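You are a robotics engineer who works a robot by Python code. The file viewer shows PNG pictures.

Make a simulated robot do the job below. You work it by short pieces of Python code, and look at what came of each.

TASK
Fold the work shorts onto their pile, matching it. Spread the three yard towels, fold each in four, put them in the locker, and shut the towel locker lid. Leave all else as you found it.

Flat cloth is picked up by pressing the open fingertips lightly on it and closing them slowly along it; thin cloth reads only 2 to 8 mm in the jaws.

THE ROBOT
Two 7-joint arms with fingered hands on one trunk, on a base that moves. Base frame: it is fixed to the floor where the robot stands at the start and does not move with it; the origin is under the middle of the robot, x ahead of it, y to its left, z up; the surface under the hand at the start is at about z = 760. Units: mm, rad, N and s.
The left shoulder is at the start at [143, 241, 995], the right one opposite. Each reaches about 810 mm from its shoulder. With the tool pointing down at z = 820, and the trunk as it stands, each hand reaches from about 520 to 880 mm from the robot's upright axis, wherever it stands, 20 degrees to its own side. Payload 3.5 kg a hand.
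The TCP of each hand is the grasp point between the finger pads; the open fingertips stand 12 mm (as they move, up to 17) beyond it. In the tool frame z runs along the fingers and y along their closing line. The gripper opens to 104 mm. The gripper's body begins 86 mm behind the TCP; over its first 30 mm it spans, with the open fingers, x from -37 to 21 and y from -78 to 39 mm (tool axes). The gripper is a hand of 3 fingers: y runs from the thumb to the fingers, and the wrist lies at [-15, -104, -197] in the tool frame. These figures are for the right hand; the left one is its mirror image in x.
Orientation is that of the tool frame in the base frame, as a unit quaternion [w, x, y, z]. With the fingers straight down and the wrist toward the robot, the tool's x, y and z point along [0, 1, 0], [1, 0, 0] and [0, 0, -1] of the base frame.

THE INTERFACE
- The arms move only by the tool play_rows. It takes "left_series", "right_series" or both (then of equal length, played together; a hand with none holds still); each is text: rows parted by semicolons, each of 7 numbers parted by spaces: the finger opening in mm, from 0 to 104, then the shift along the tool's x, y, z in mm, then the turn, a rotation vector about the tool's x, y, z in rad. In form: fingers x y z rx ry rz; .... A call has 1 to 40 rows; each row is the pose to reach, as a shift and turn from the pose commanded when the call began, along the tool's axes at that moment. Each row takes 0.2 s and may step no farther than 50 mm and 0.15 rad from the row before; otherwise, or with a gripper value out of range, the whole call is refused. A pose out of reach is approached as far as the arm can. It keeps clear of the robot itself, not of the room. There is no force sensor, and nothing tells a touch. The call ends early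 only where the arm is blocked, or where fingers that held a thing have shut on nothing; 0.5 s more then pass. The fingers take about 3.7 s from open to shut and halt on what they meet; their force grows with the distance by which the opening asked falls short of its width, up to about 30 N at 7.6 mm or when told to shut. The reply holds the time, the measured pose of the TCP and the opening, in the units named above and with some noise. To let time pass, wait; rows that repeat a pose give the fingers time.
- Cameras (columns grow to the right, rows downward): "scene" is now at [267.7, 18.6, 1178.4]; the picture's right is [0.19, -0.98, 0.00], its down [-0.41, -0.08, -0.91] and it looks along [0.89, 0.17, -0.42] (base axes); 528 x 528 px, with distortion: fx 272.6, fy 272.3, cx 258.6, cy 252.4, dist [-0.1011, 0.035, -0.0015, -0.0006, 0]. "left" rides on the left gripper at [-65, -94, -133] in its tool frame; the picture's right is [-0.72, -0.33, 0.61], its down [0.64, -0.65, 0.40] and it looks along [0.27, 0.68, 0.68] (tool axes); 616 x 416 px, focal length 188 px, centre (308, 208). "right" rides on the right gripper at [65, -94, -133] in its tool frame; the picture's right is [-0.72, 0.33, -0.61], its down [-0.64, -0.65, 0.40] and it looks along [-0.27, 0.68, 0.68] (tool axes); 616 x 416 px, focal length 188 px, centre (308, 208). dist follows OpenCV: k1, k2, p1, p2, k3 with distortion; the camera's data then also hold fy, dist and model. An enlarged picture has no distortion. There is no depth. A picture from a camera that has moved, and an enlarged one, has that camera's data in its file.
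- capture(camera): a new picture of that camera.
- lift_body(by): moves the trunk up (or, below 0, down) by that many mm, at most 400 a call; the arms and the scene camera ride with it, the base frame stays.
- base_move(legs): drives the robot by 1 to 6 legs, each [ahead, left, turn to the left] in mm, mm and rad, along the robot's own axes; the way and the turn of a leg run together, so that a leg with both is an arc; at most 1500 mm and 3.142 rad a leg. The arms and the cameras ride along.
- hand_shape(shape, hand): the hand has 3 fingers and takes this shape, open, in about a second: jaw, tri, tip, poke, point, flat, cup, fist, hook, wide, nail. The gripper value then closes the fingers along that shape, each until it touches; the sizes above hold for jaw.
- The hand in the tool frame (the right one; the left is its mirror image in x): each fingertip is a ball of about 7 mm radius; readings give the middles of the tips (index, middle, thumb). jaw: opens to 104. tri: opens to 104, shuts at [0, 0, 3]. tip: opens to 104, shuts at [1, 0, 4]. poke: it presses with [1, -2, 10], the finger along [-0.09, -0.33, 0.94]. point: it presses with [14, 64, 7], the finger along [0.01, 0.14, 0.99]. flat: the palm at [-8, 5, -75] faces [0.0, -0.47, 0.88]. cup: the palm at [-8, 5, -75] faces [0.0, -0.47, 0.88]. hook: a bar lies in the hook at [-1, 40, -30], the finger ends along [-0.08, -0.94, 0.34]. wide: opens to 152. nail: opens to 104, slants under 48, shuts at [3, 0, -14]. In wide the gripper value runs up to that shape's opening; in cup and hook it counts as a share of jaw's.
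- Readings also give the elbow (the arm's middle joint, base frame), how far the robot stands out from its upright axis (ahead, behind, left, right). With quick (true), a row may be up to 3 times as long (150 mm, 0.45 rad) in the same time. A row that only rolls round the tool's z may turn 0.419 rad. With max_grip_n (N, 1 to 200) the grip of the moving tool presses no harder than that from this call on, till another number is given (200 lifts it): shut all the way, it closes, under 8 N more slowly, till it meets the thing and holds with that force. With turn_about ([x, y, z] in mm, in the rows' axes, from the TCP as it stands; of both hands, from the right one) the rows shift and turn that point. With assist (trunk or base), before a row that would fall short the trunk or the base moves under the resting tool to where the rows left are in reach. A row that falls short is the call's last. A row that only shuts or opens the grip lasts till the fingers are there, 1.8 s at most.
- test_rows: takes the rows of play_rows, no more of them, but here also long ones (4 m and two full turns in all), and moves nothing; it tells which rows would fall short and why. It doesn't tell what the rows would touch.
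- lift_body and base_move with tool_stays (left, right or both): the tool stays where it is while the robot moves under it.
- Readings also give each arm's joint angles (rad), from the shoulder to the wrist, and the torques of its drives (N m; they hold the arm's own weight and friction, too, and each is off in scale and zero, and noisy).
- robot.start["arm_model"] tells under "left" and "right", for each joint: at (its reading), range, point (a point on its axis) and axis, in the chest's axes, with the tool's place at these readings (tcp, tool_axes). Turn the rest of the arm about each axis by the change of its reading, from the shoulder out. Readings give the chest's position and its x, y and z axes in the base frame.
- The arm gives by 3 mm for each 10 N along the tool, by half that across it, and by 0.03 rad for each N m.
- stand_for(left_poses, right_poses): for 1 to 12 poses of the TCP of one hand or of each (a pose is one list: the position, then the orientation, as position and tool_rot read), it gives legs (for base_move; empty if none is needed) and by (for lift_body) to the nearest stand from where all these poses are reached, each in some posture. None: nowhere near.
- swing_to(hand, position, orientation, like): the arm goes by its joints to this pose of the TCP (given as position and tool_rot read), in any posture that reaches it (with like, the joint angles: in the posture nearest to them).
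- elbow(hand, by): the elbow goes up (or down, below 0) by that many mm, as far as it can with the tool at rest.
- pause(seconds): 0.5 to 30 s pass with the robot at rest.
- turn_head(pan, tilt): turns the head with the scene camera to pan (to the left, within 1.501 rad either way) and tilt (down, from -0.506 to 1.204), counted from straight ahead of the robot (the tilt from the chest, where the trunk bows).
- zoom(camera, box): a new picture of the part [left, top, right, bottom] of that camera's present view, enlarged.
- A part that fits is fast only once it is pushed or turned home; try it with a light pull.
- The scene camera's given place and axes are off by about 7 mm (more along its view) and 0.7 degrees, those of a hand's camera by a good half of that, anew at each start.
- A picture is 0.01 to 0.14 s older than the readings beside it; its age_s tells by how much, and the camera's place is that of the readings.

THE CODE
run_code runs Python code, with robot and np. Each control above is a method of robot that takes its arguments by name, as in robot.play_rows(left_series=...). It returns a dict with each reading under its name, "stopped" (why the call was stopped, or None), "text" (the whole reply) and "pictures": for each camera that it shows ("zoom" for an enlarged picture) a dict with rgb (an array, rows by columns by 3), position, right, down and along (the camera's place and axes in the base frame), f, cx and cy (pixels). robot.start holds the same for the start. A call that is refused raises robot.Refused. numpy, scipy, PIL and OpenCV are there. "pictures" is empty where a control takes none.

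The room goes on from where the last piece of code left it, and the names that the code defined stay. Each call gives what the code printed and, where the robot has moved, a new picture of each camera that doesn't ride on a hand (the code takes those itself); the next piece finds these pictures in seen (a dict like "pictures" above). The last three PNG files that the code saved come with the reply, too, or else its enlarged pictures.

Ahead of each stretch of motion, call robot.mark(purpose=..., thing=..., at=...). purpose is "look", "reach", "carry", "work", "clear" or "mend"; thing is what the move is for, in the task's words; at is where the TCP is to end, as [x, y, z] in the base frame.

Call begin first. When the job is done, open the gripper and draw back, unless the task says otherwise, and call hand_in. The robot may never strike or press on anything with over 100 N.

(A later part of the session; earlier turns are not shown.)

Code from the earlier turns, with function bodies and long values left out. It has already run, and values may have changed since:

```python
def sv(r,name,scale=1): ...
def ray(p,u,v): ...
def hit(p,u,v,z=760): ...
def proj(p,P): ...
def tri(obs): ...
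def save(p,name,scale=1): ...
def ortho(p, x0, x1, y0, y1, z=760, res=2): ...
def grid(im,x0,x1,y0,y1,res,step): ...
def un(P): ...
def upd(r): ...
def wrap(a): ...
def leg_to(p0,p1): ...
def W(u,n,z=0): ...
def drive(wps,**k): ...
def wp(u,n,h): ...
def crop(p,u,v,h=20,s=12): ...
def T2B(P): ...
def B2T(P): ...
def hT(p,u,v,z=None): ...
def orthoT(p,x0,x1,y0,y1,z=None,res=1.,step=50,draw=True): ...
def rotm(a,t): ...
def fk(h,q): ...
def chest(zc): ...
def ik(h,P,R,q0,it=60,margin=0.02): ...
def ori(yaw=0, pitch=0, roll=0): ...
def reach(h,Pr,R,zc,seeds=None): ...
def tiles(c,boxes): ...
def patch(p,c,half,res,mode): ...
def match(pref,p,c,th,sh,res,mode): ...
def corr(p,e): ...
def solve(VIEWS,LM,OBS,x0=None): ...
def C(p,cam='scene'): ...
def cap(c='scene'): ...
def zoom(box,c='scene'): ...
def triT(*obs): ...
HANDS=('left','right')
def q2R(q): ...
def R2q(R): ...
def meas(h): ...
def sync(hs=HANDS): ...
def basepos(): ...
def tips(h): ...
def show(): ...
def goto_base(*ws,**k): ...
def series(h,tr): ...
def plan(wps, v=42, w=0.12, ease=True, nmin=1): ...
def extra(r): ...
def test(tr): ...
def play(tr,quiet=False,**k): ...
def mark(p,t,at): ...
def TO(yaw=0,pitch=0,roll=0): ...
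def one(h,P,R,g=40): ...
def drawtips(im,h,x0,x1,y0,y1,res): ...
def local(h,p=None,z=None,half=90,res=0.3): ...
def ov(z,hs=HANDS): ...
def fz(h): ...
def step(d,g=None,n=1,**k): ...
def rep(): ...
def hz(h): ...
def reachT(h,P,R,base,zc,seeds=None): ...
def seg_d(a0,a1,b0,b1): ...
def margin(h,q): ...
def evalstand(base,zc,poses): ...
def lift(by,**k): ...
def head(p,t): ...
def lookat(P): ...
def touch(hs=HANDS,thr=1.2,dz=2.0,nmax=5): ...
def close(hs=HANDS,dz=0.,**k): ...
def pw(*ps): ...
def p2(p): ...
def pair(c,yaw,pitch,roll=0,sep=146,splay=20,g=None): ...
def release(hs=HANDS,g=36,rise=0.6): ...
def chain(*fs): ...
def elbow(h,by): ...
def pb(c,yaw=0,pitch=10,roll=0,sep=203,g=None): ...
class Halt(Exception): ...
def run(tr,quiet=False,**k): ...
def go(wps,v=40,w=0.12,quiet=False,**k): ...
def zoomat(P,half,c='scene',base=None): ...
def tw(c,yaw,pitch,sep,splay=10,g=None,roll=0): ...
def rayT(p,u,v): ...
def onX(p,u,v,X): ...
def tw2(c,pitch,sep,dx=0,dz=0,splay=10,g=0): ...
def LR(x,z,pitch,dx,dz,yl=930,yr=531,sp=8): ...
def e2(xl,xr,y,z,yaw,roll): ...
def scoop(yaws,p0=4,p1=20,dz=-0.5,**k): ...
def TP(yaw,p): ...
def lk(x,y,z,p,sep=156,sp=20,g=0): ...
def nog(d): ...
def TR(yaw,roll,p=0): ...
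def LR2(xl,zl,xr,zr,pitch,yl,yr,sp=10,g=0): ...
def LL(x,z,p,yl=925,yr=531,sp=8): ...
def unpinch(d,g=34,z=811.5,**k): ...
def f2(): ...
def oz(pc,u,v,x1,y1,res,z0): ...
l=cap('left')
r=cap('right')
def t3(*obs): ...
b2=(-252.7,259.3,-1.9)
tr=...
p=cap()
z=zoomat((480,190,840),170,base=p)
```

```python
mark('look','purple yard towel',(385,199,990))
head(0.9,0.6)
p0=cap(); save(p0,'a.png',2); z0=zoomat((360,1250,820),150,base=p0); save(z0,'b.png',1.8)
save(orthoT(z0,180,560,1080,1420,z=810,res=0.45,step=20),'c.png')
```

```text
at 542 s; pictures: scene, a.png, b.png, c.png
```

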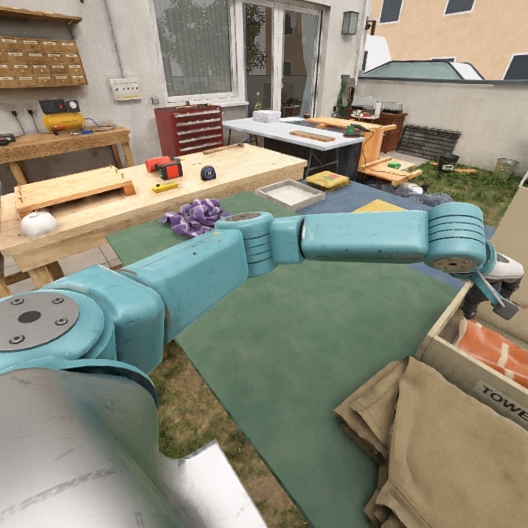

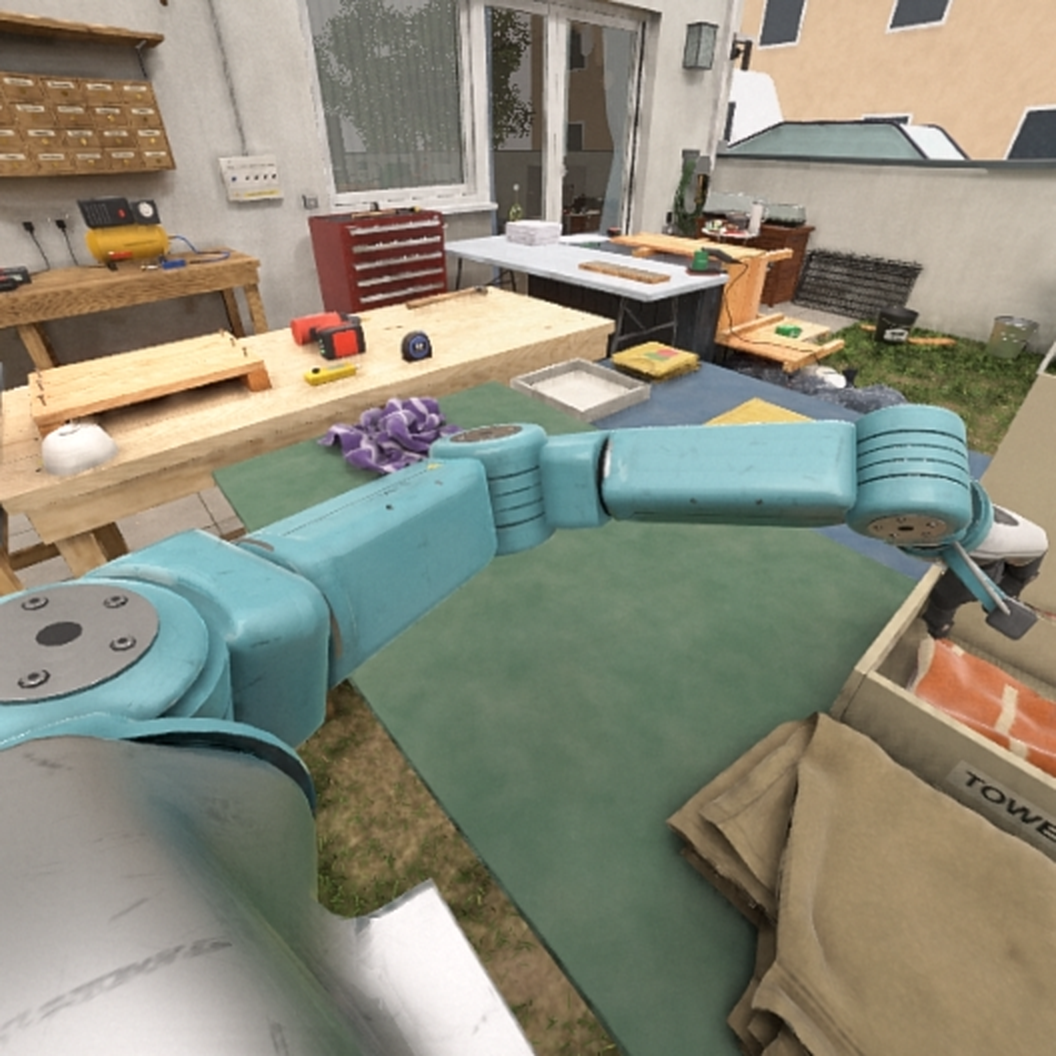

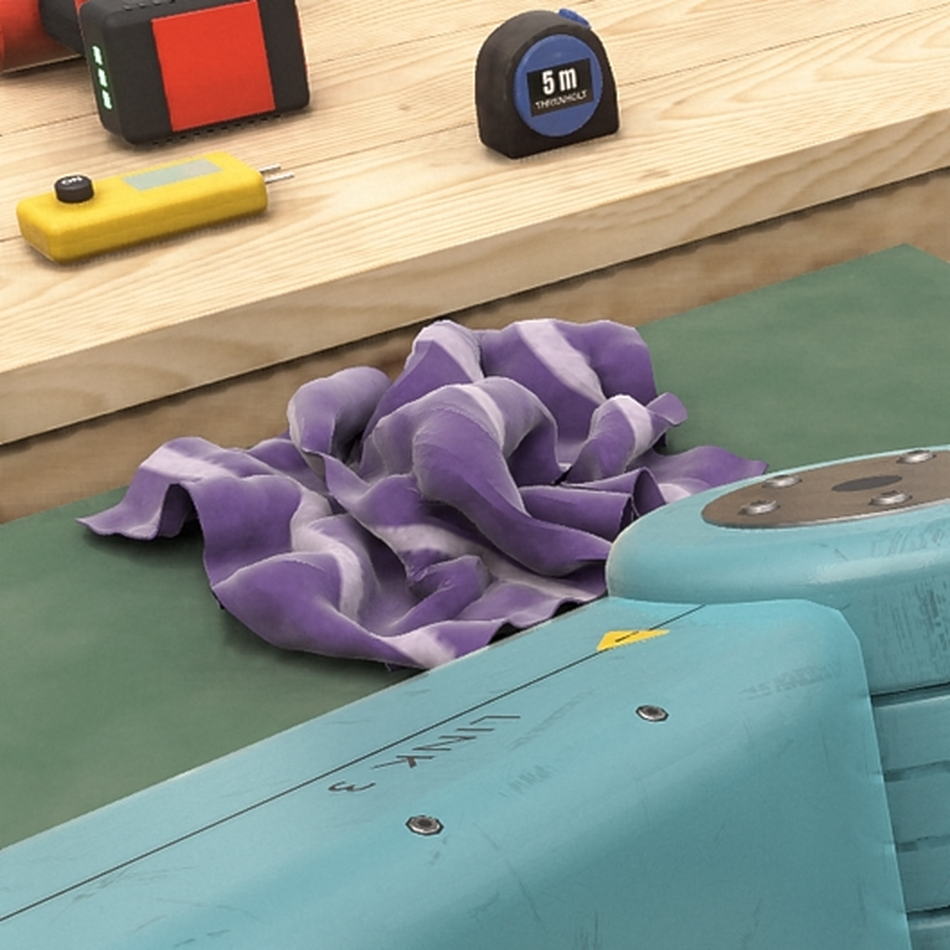

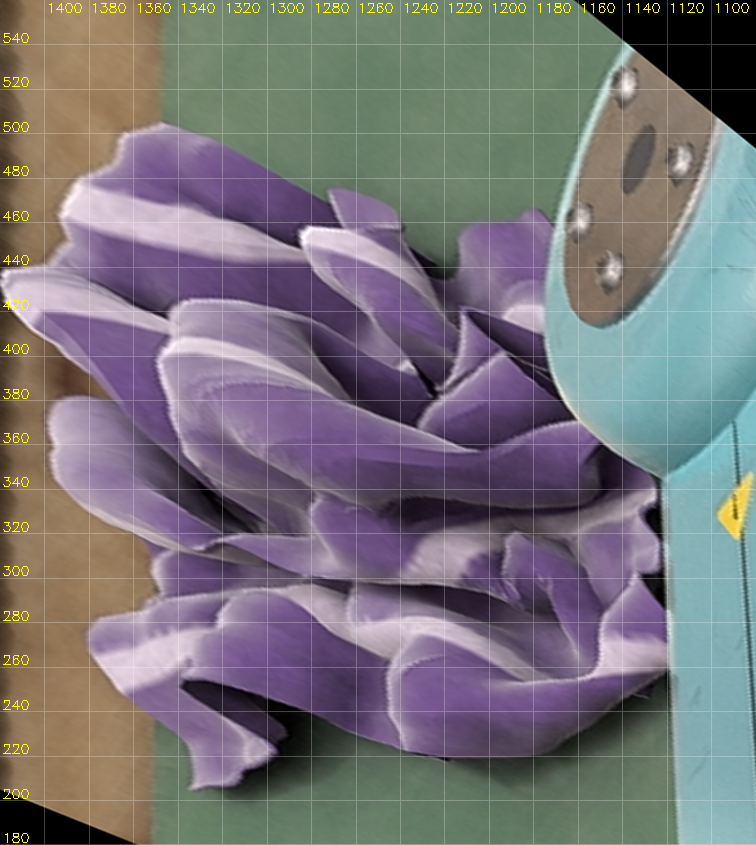

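```python
mark('reach','purple yard towel',(300,1180,990))
goto_base((-300,600,7),(-290,960,14))
head(0.1,0.72)
show()
p1=cap(); save(p1,'a.png',2); z1=zoomat((340,1240,820),150,base=p1); save(z1,'b.png',1.8)
l1=cap('left'); r1=cap('right')
save(np.hstack([orthoT(q,180,520,1080,1400,z=812,res=0.45,step=20) for q in (l1,r1)]),'c.png')
```

```text
[[-32.28 343.08   0.16]
 [ 75.48 352.37   0.12]]
[1836.4, 573.9, -1.771] want [1839.448  572.305   -1.768]
left [ 308.9 1183.4  989.9] err [ 0.1  0.6 -0.1] rot [0. 0. 0.] grip 39.0 tipz [992.8 993.2 979.7] elb [ -38. 1397. 1089.] q [ 1.48  0.52 -1.2   1.69  0.71 -1.18  0.84]
right [372.1 962.  989.9] err [ 0.   0.7 -0.1] rot [-0.1  0.1  0. ] grip 38.4 tipz [992.6 992.3 980.7] elb [ 119.  626. 1092.] q [ 1.46  0.72 -1.15  1.69  0.91 -1.03  0.59]
base [-290.2  956.9   13.8] chest 1154.4 t 548.0
at 548 s; pictures: scene, a.png, b.png, c.png
```

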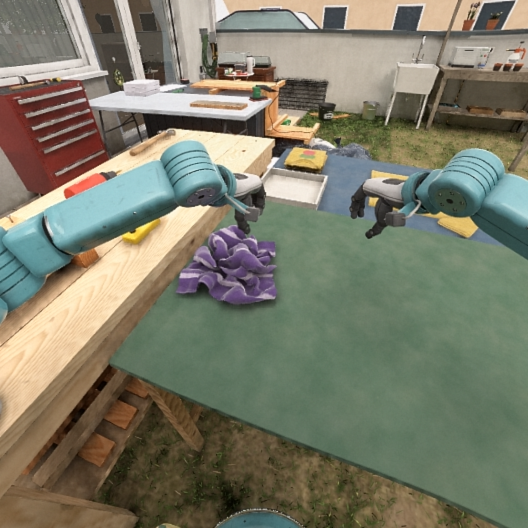

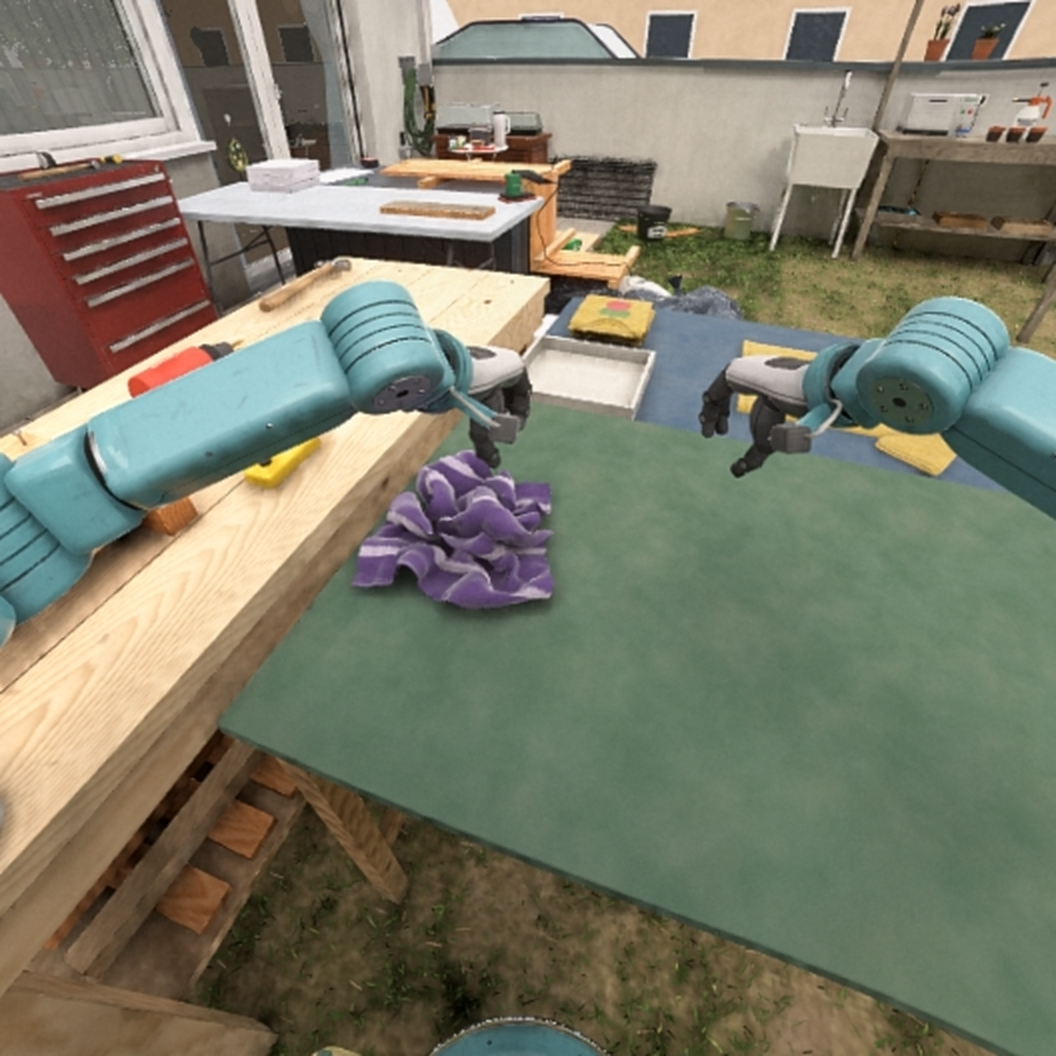

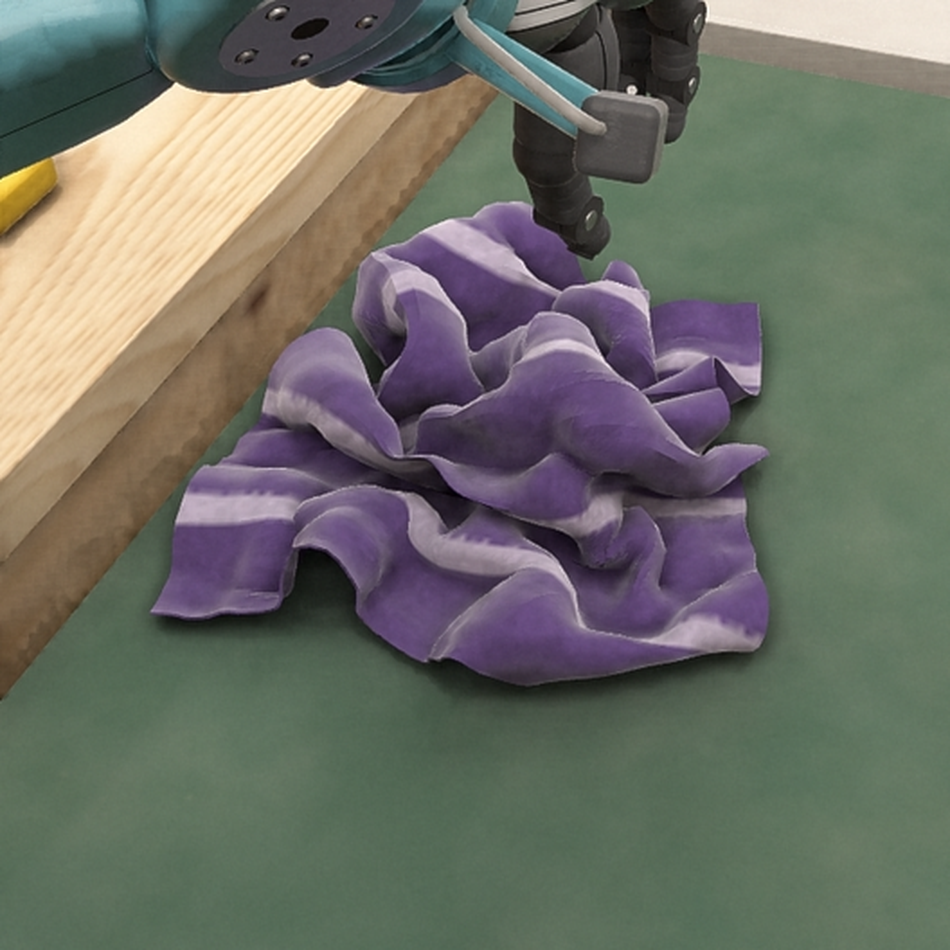

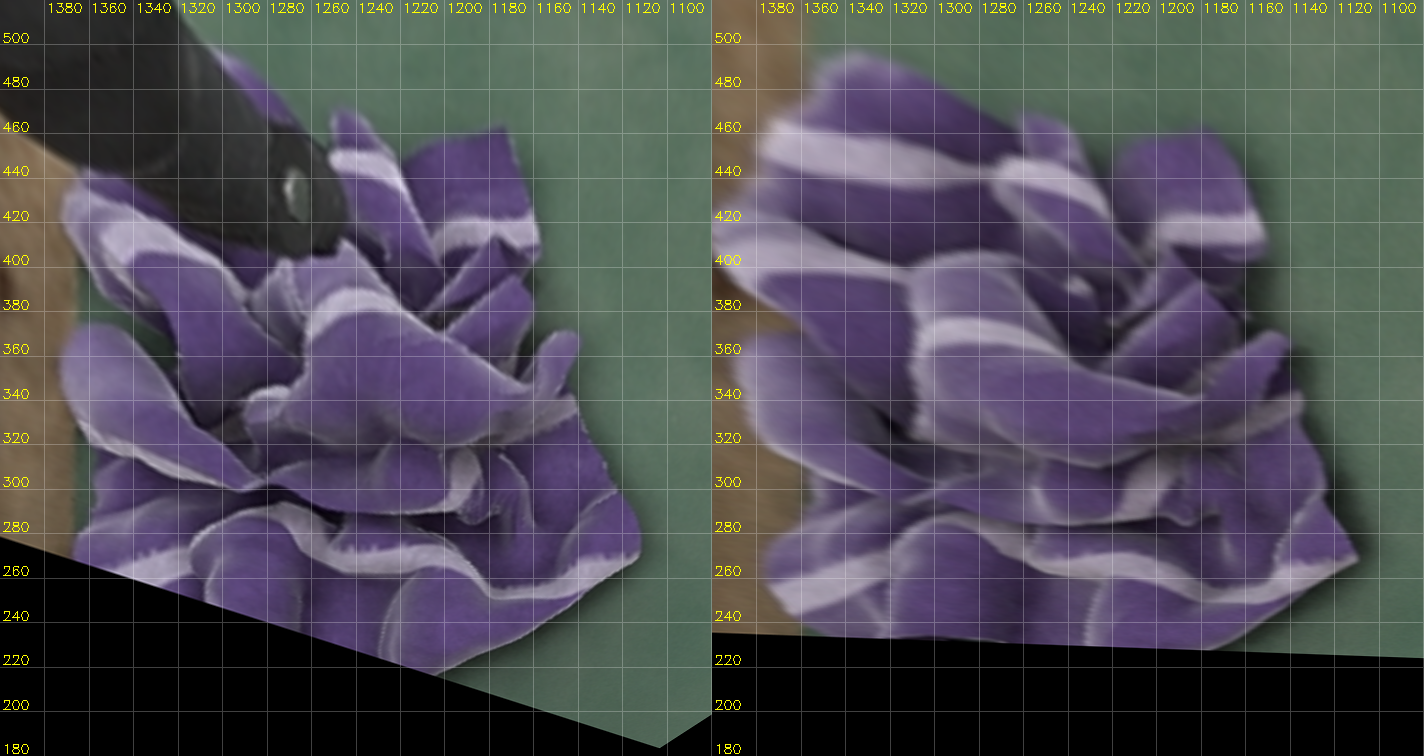

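```python
za=zoomat((275,1150,810),65,base=p1); save(za,'a.png',1.6)
zb=zoomat((275,1150,810),60,'right',base=r1); save(zb,'b.png',1.6)
zc=zoomat((450,1280,830),80,'right',base=r1); save(zc,'c.png',1.6)
```

```text
at 548 s; pictures: a.png, b.png, c.png
```

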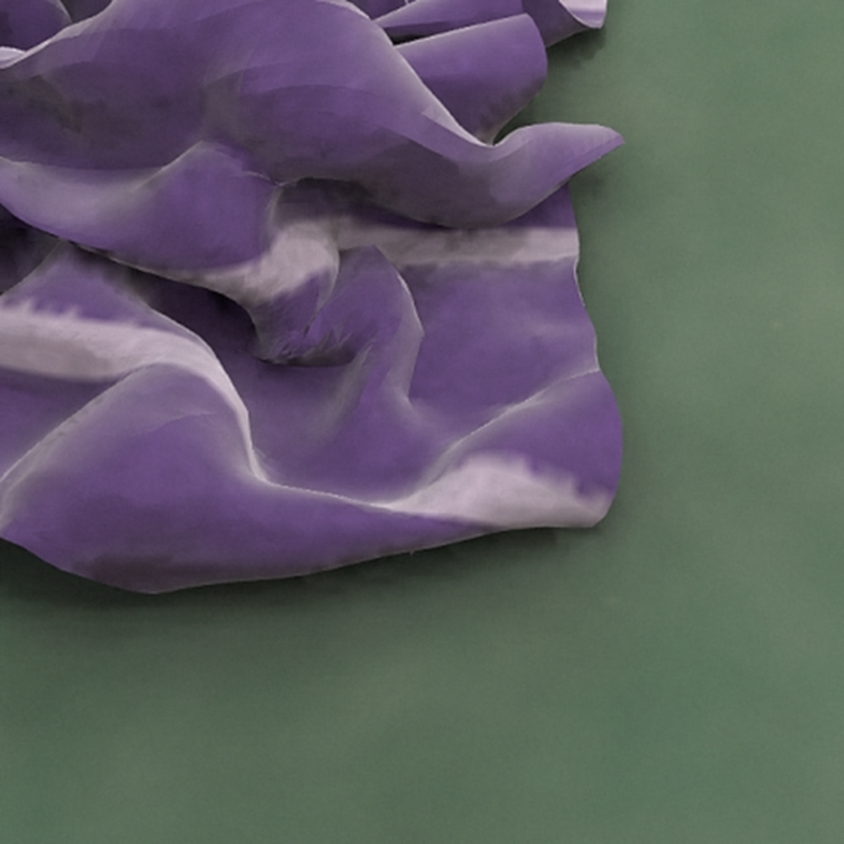

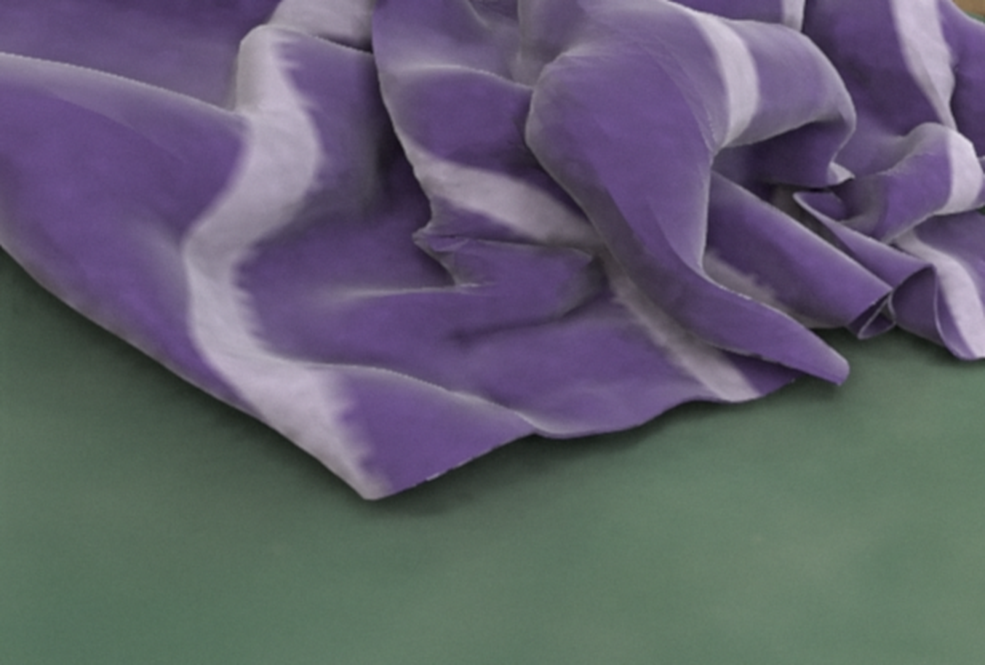

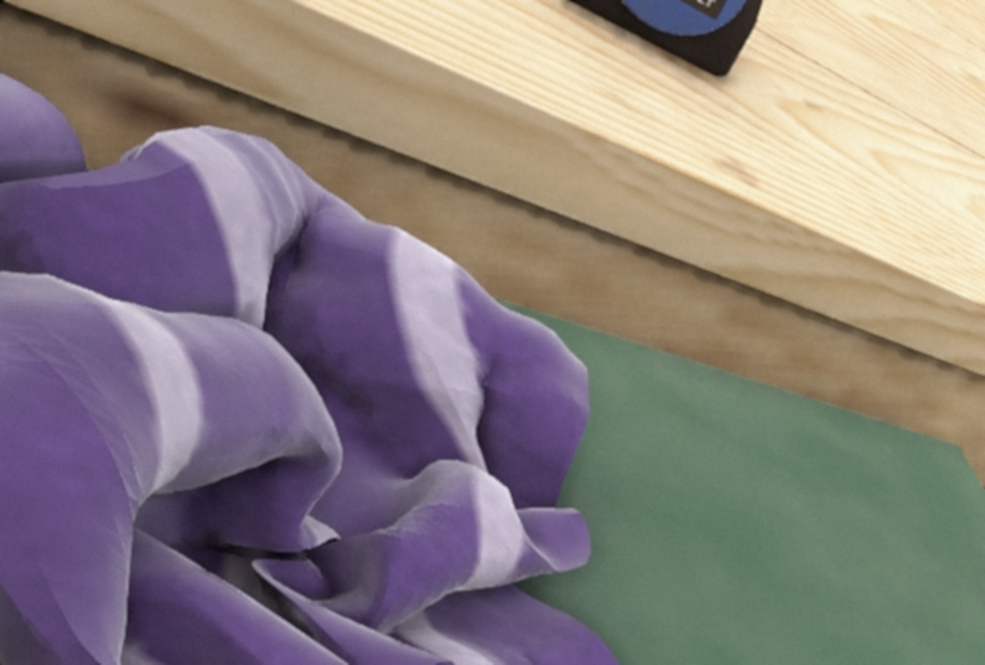

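```python
print(robot.test_rows(left_series='39 0 0 0 0 0 0')['text'][:900])
print(t3((z1,760,304,1.8),(l1,*[ (c+.5)*1-.5 for c in oz(l1,504,127,520,1400,0.45,812)],1)))
print(t3((z1,757,650,1.8),(l1,*oz(l1,638,560,520,1400,0.45,812),1),(r1,*oz(r1,1358-712,560,520,1400,0.45,812),1)))
print(t3((z1,768,452,1.8),(l1,*oz(l1,577,335,520,1400,0.45,812),1),(r1,*oz(r1,1288-712,340,520,1400,0.45,812),1)))
print(t3((z1,745,500,1.8),(l1,*oz(l1,575,398,520,1400,0.45,812),1),(r1,*oz(r1,1302-712,396,520,1400,0.45,812),1)))
print(t3((z1,758,394,1.8),(l1,*oz(l1,541,250,520,1400,0.45,812),1),(r1,*oz(r1,1266-712,246,520,1400,0.45,812),1)))
A=np.array
for b in [(-290,957,14),(-258,1000,15),(-258,1000,25),(-262,960,28),(-262,1020,22),(-262,930,35)]:
    print(b,evalstand(b,1154,[{'right':(A([316,1155,810.]),TP(75,3))},{'right':(A([440,1190,810.]),TP(65,3)),'left':(A([248,1130,810.]),TP(45,3))},{'right':(A([440,1190,810.]),TP(85,3)),'left':(A([248,1130,810.]),TP(65,3))}]))
```

```text
every row is in reach
left fingertips at the last pose, as now bent (base frame): [[1766.0, -85.0, 993.0], [1781.0, -93.0, 993.0], [1798.0, -41.0, 980.0]]
(array([ 471.3, 1174.2,  804. ]), array([-0.4,  0.3, -0. , -0.2]))
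(array([ 269.1, 1113.1,  804.1]), array([ 0.3, -1.8,  0.6,  1.4,  0.3,  0.7]))
(array([ 367.1, 1139.6,  812.9]), array([-1.1, -1.5,  1. ,  0.4,  0.5,  0.3]))
(array([ 346.1, 1141.9,  801.4]), array([ 0.4, -0.3,  0.2,  0.4,  0.2, -0.1]))
(array([ 415.4, 1157.8,  800.7]), array([-0.2, -2.2,  0.3,  0.4, -0.3,  0.6]))
(-290, 957, 14) ['0.45,e0.8', 'Xr', 'Xr']
(-258, 1000, 15) ['0.71,e1.3', 'Xr', 'Xr']
(-258, 1000, 25) ['1.00,e1.5', '0.64,e0.7/0.20,e1.3 d153', 'Xr']
(-262, 960, 28) ['0.96,e1.5', '0.46,e0.5/0.24,e1.3 d148', 'Xr']
(-262, 1020, 22) ['0.97,e1.5', '0.53,e0.6/0.21,e1.3 d137', 'Xr']
(-262, 930, 35) ['0.99,e1.5', '0.68,e0.7/0.14,e1.1 d172', 'Xrl']
at 548 s; pictures: scene
```

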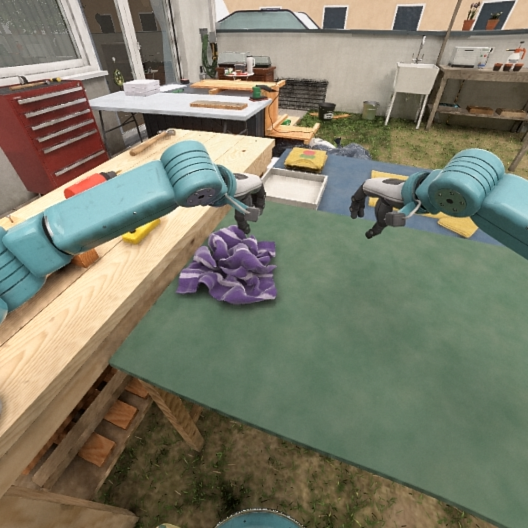

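```python
b=(-258,1000,25)
for h,P,R in [('left',(160,1190,900),TP(25,8)),('left',(248,1130,810),TP(45,3)),('right',(316,1155,810),TP(75,3))]:
    o=reachT(h,P,R,b,1154); print(h,o[1][3].round(0))
mark('reach','purple yard towel (edge over its tucked corner)',(316,1155,810))
goto_base(b)
go({'left':[((215,1270,960),TP(15,12),36),((150,1200,915),TP(25,8),32)],
    'right':[((345,1140,925),TP(62,8),30),((317,1154,850),TP(75,3),26)]},v=40)
p=cap(); save(zoomat((300,1160,810),90,base=p),'a.png',1.6)
save(local('right',z=804,half=80,res=0.25),'c.png')
```

```text
left [ -38. 1418. 1063.]
left [  -0. 1289. 1035.]
right [ 194.  782. 1017.]
[[44.75 30.03  0.2 ]]
[1863.2, 526.4, -1.577] want [1861.942  526.284   -1.576]
left [ 150.7 1199.8  915.4] err [ 0.7 -0.2  0.4] rot [-0.  -0.2 -0.2] grip 33.0 tipz [914.  914.8 909.6] elb [ -62. 1417. 1029.] q [ 1.31  0.27 -1.38  2.14  0.42 -1.91  1.52]
right [ 317.2 1153.2  850.8] err [ 0.2 -0.8  0.8] rot [ 0.2 -0.  -0. ] grip 26.4 tipz [848.1 848.1 846.5] elb [ 198.  778. 1048.] q [ 1.31  0.62 -1.28  1.53  1.24 -0.88 -0.03]
base [-258.5 1001.3   24.9] chest 1154.3 t 551.9
at 552 s; pictures: scene, a.png, c.png
```

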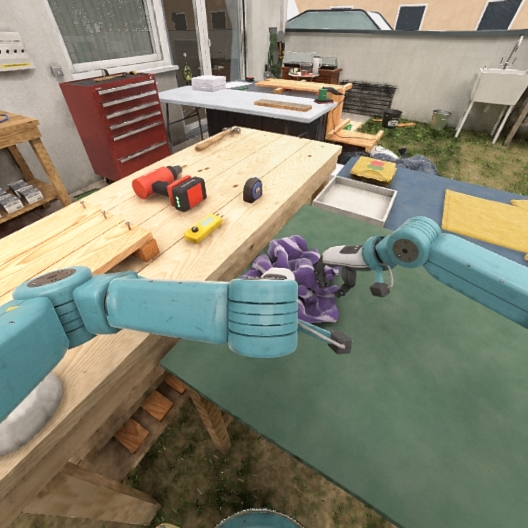

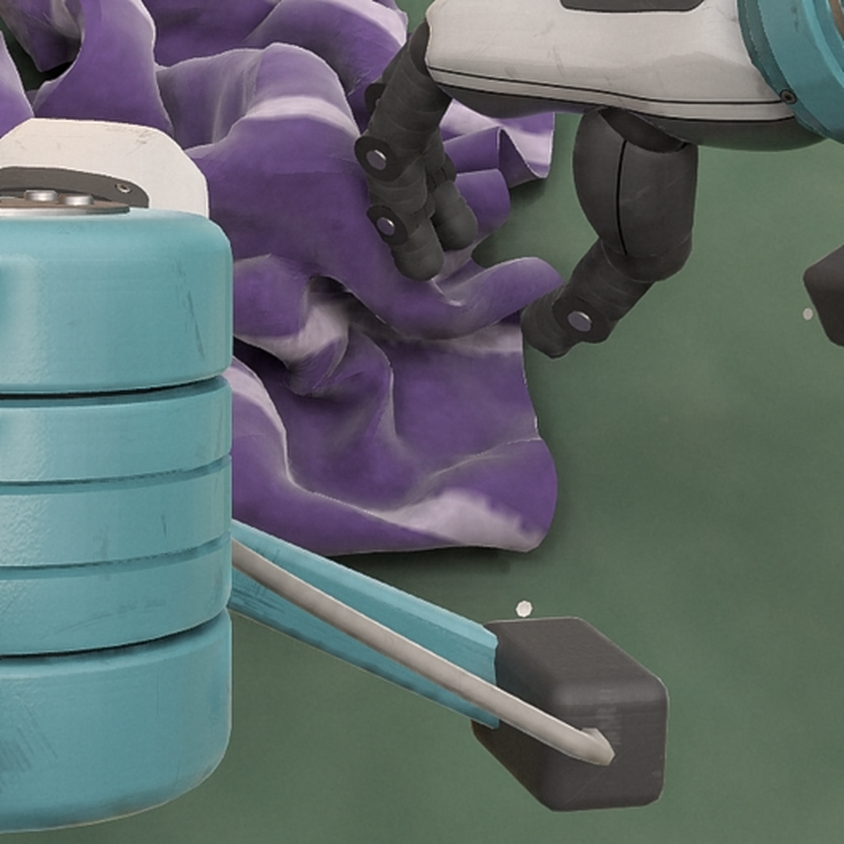

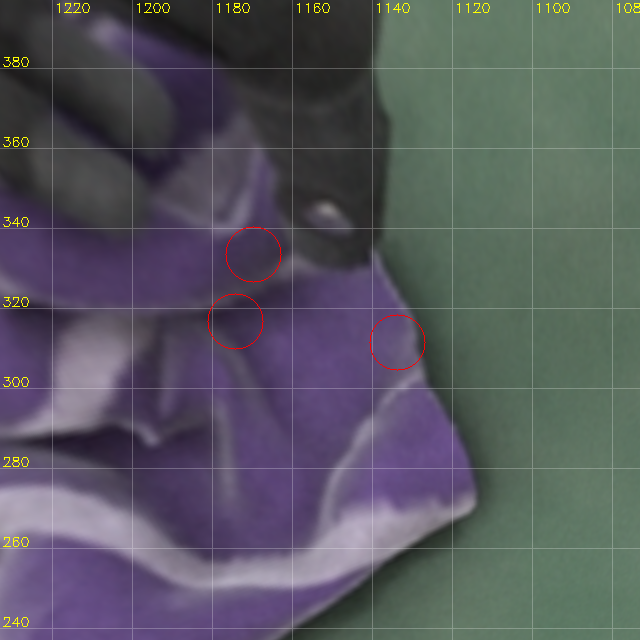

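```python
go({'right':[((311,1158,828),TP(86,3),26),((310,1159,809.8),TP(86,3),26)]},v=14,quiet=True)
close(['right'])
mark('work','purple yard towel (free its tucked corner)',(285,1135,915))
go({'right':[((306,1153,835),TP(84,3),0),((295,1142,880),TP(80,3),0),((285,1135,915),TP(78,3),0)]},v=26)
p=cap(); save(zoomat((290,1150,840),110,base=p),'a.png',1.6)
save(np.hstack([cap('left')['rgb'],cap('right')['rgb']]),'c.png',1.3)
```

```text
left [ 149.5 1199.5  915.5] err [-0.5 -0.5  0.5] rot [-0.  -0.2 -0.2] grip 33.0 tipz [914.1 914.9 909.7] elb [ -63. 1416. 1029.] q [ 1.3   0.27 -1.38  2.14  0.42 -1.91  1.52]
right [ 310.6 1159.   813.5] err [0.6 0.  3.7] rot [ 0.5 -0.2 -0.1] grip 5.1 tipz [811.8 811.1 814.5] elb [ 193.  793. 1030.] q [ 1.25  0.56 -1.27  1.39  1.42 -0.85 -0.4 ]
base [-258.5 1001.3   24.9] chest 1154.4 t 555.3
left [ 149.9 1199.6  915.3] err [-0.1 -0.4  0.3] rot [-0.1 -0.1 -0.2] grip 33.0 tipz [913.9 914.6 909.5] elb [ -62. 1417. 1029.] q [ 1.31  0.27 -1.38  2.14  0.42 -1.91  1.52]
right [ 285.5 1134.5  915.6] err [ 0.5 -0.5  0.6] rot [ 0.3 -0.1  0. ] grip 0.3 tipz [913.5 911.9 917. ] elb [ 202.  751. 1076.] q [ 1.4   0.73 -1.24  1.76  1.3  -1.    0.05]
base [-258.5 1001.3   24.9] chest 1154.2 t 557.0
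at 557 s; pictures: scene, a.png, c.png
```

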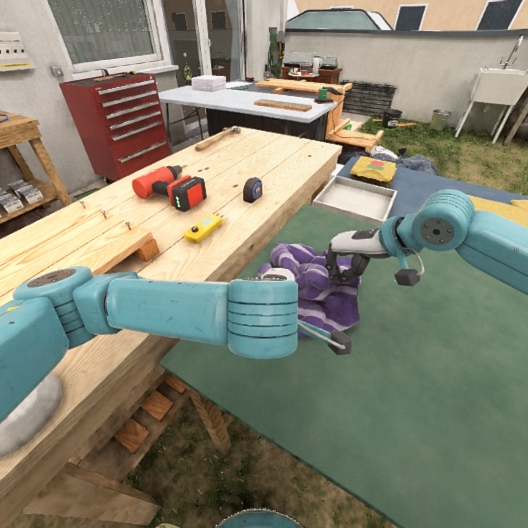

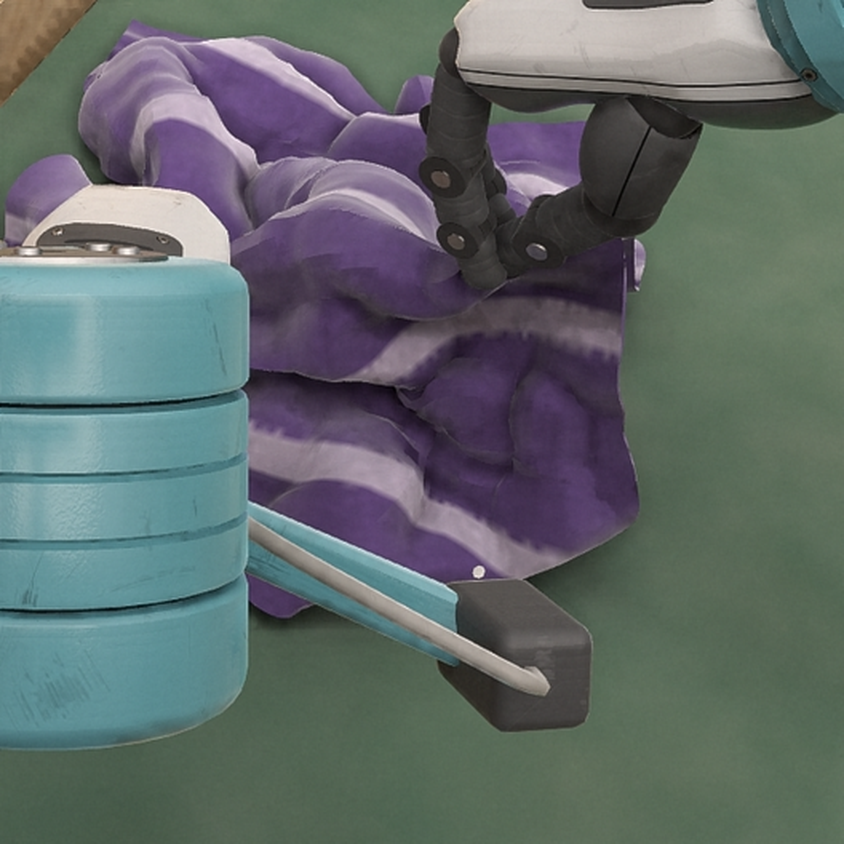

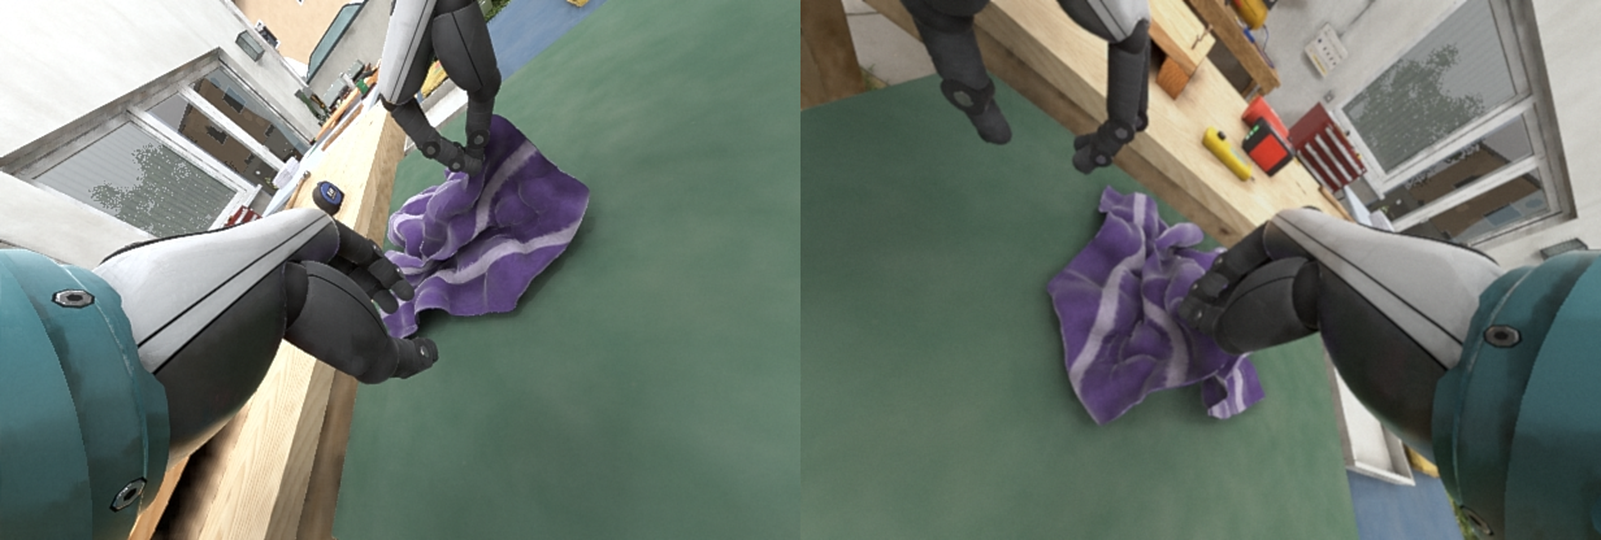

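```python
l=cap('left'); r=cap('right'); zs=zoomat((290,1150,840),110,base=p)
zl=zoom([320,70,480,260],'left'); zr=zoom([180,180,370,340],'right')
save(zl,'a.png',1.7); save(zr,'b.png',1.6)
print(t3((zs,638,520,1.6),(l,590,192,1.3),(r,1100-801,424,1.3)))
print(t3((zs,622,342,1.6),(l,530,143,1.3),(r,1178-801,386,1.3)))
print(t3((l,515,311,1.3),(r,1049-801,290,1.3)))
```

```text
(array([ 277.4, 1069.3,  828.6]), array([-2.9, -2.3,  0.7, -0.1, -0.8,  1.4]))
(array([ 297.4, 1094.2,  889.7]), array([-2.1, -7.3,  1.8,  0.1, -2.5,  0.6]))
(array([ 199.5, 1162.4,  798.6]), array([-1. , -0.2, -0.9,  0.7]))
at 557 s; pictures: a.png, b.png
```

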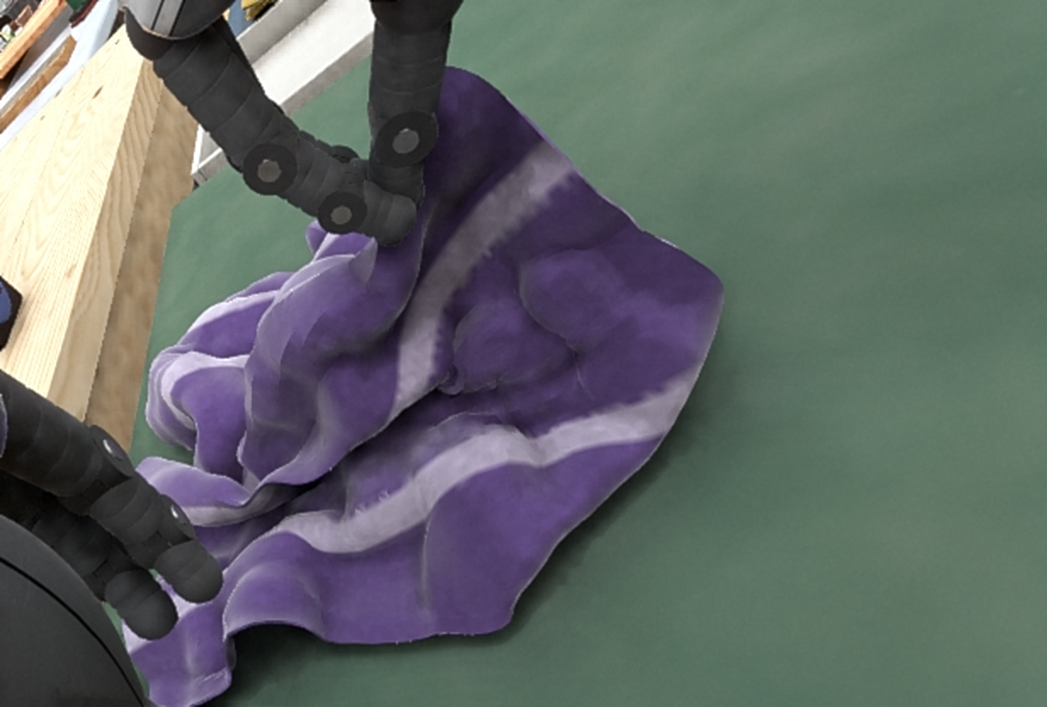

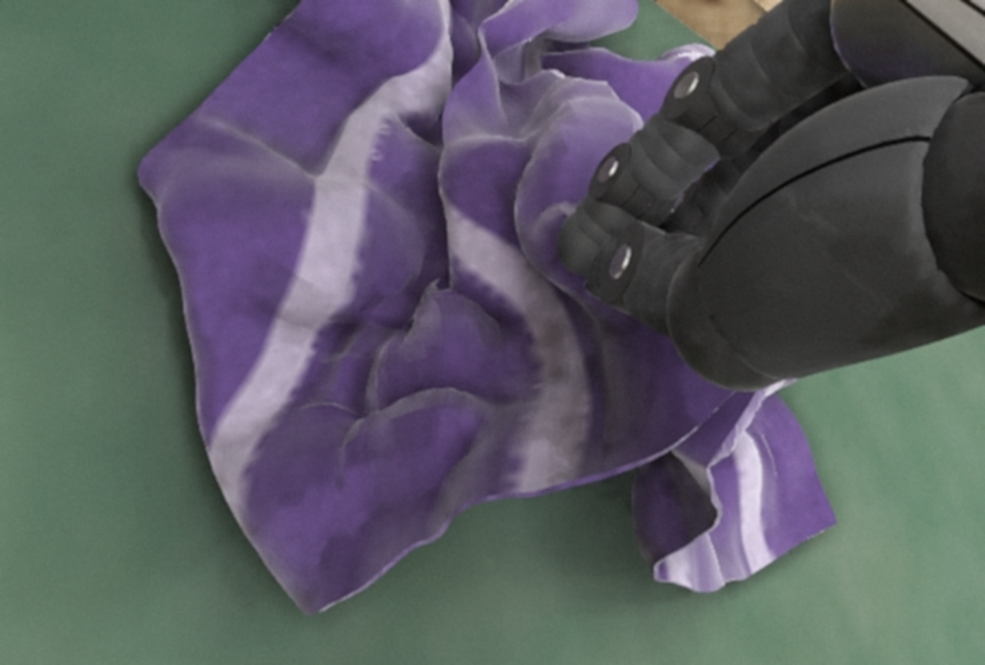

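```python
mark('work','purple yard towel (free its tucked corner)',(305,1125,988))
go({'right':[((293,1130,950),TP(76,5),0),((305,1125,988),TP(74,6),0)]},v=26)
p=cap(); zs=zoomat((300,1150,870),130,base=p); save(zs,'a.png',1.6)
l=cap('left'); r=cap('right')
zl=zoom([300,10,500,270],'left'); zr=zoom([170,180,390,350],'right')
save(zl,'b.png',1.7); save(zr,'c.png',1.6)
```

```text
left [ 149.9 1199.4  915.4] err [-0.1 -0.6  0.4] rot [-0.  -0.2 -0.2] grip 33.0 tipz [914.  914.8 909.6] elb [ -62. 1417. 1029.] q [ 1.31  0.27 -1.38  2.14  0.42 -1.91  1.52]
right [ 304.5 1124.1  987.9] err [-0.5 -0.9 -0.1] rot [-0.2 -0.1  0. ] grip 0.0 tipz [986.2 984.6 989.5] elb [ 206.  740. 1108.] q [ 1.52  0.78 -1.18  1.77  1.38 -1.07  0.1 ]
base [-258.5 1001.3   24.9] chest 1154.2 t 559.3
at 559 s; pictures: scene, a.png, b.png, c.png
```

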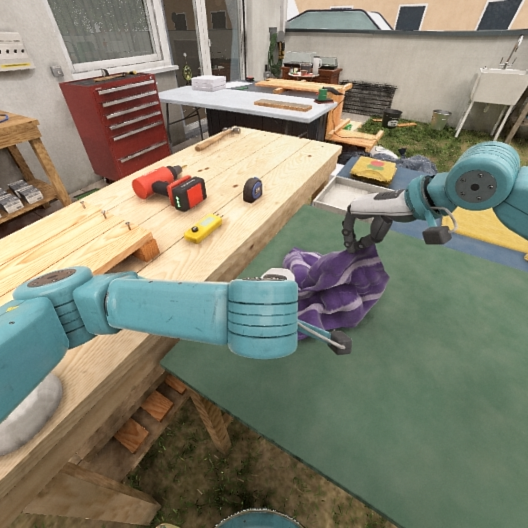

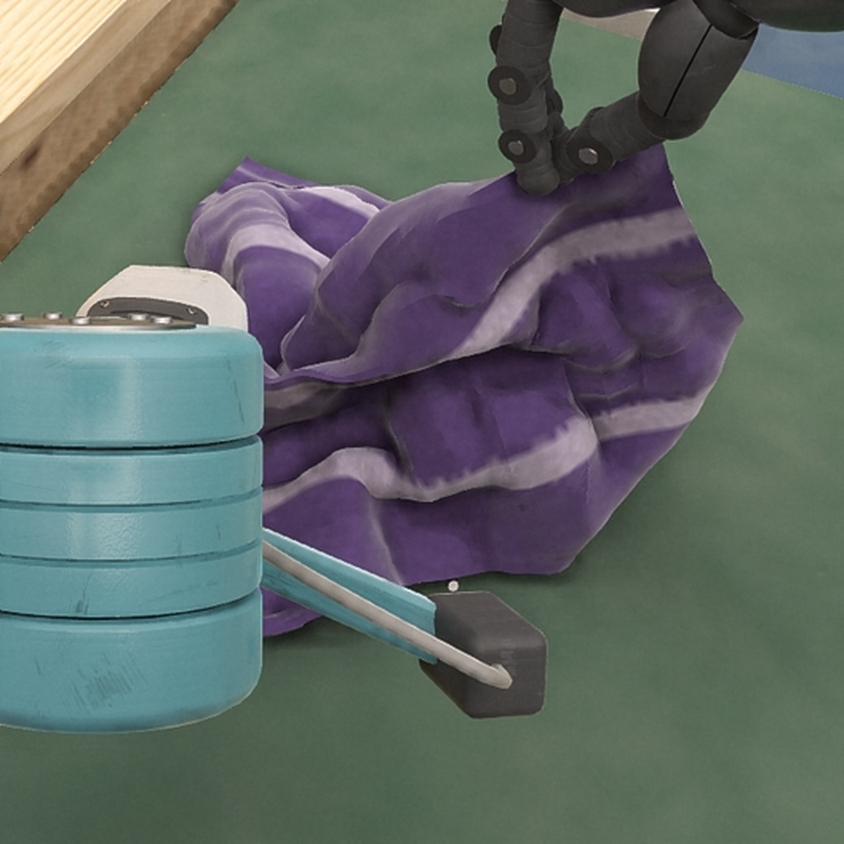

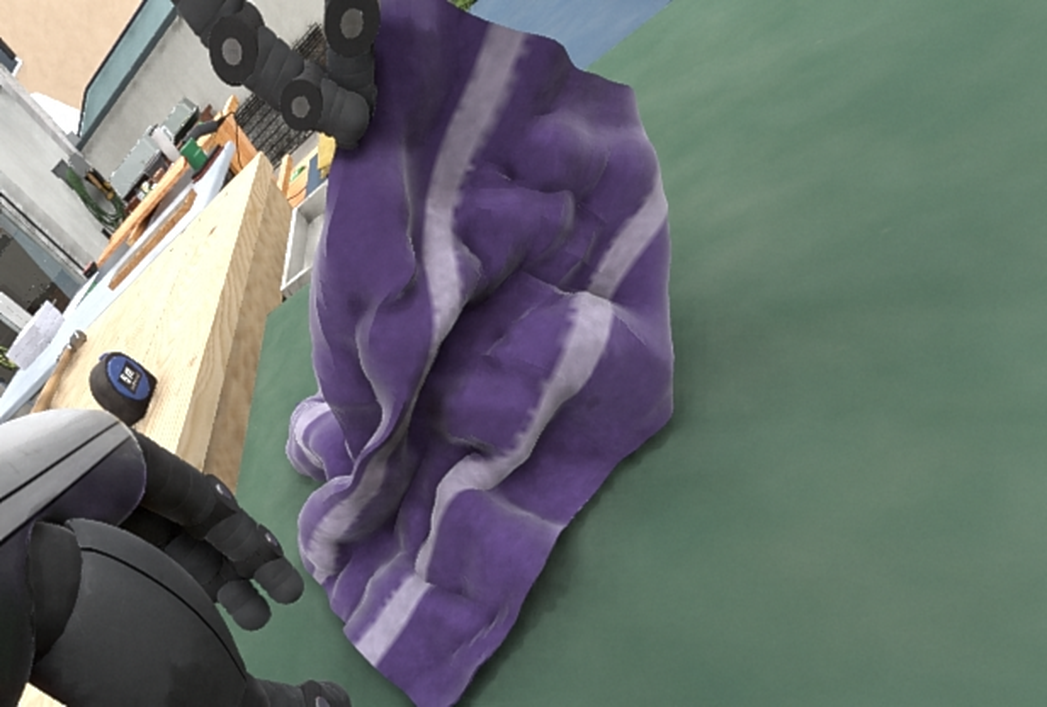

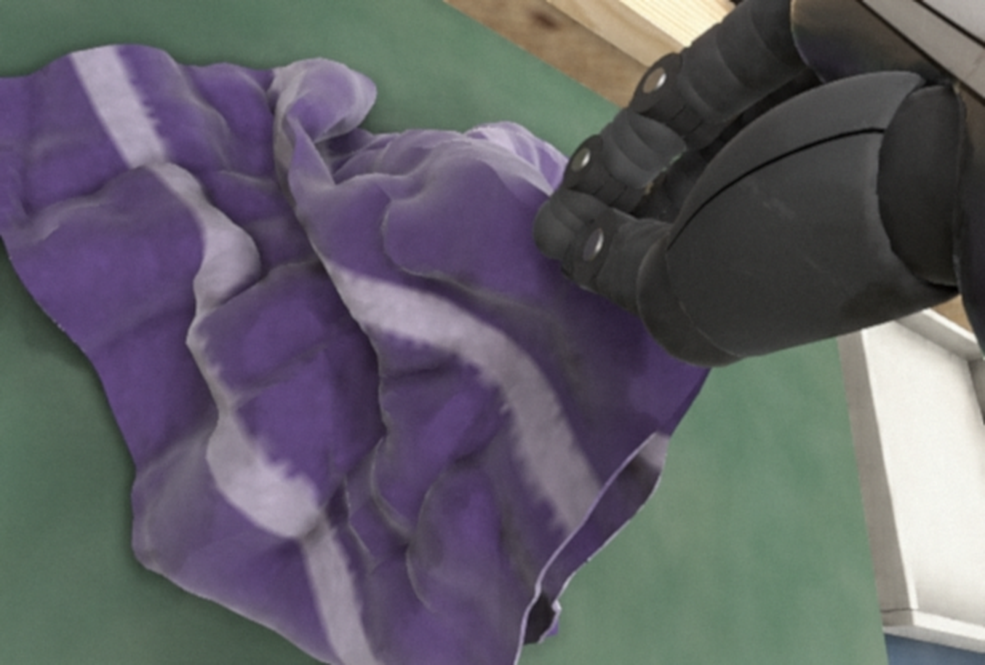

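```python
save(np.hstack([l['rgb'],r['rgb']]),'a.png',1.3)
zr2=zoom([190,280,370,416],'right'); save(zr2,'b.png',1.6)
zs2=zoom([340,235,400,320]); save(zs2,'c.png',1.6)
print(t3((zs,742,320,1.6),(zl,632,87,1.7)))
print(t3((zs,570,570,1.6),(zl,672,418,1.7),(zr,138,558,1.6)))
print(t3((zs,700,405,1.6),(zl,665,195,1.7)))
print(t3((zs,685,222,1.6),(zl,510,30,1.7),(zr,585,505,1.6)))
```

```text
(array([ 346.6, 1045.3,  910.3]), array([-1.7, -1.4,  2.4, -0.9]))
(array([ 276.9, 1071.9,  805.2]), array([-5.4,  0.1,  2. , -2.9, -0.9,  3. ]))
(array([ 334.3, 1046.3,  869.5]), array([-0.5, -0.6,  0.8, -0.1]))
(array([ 332.6, 1077.3,  959.6]), array([-0.6, -1.6, -0.7,  0.4, -2.6,  3.1]))
at 559 s; pictures: a.png, b.png, c.png
```

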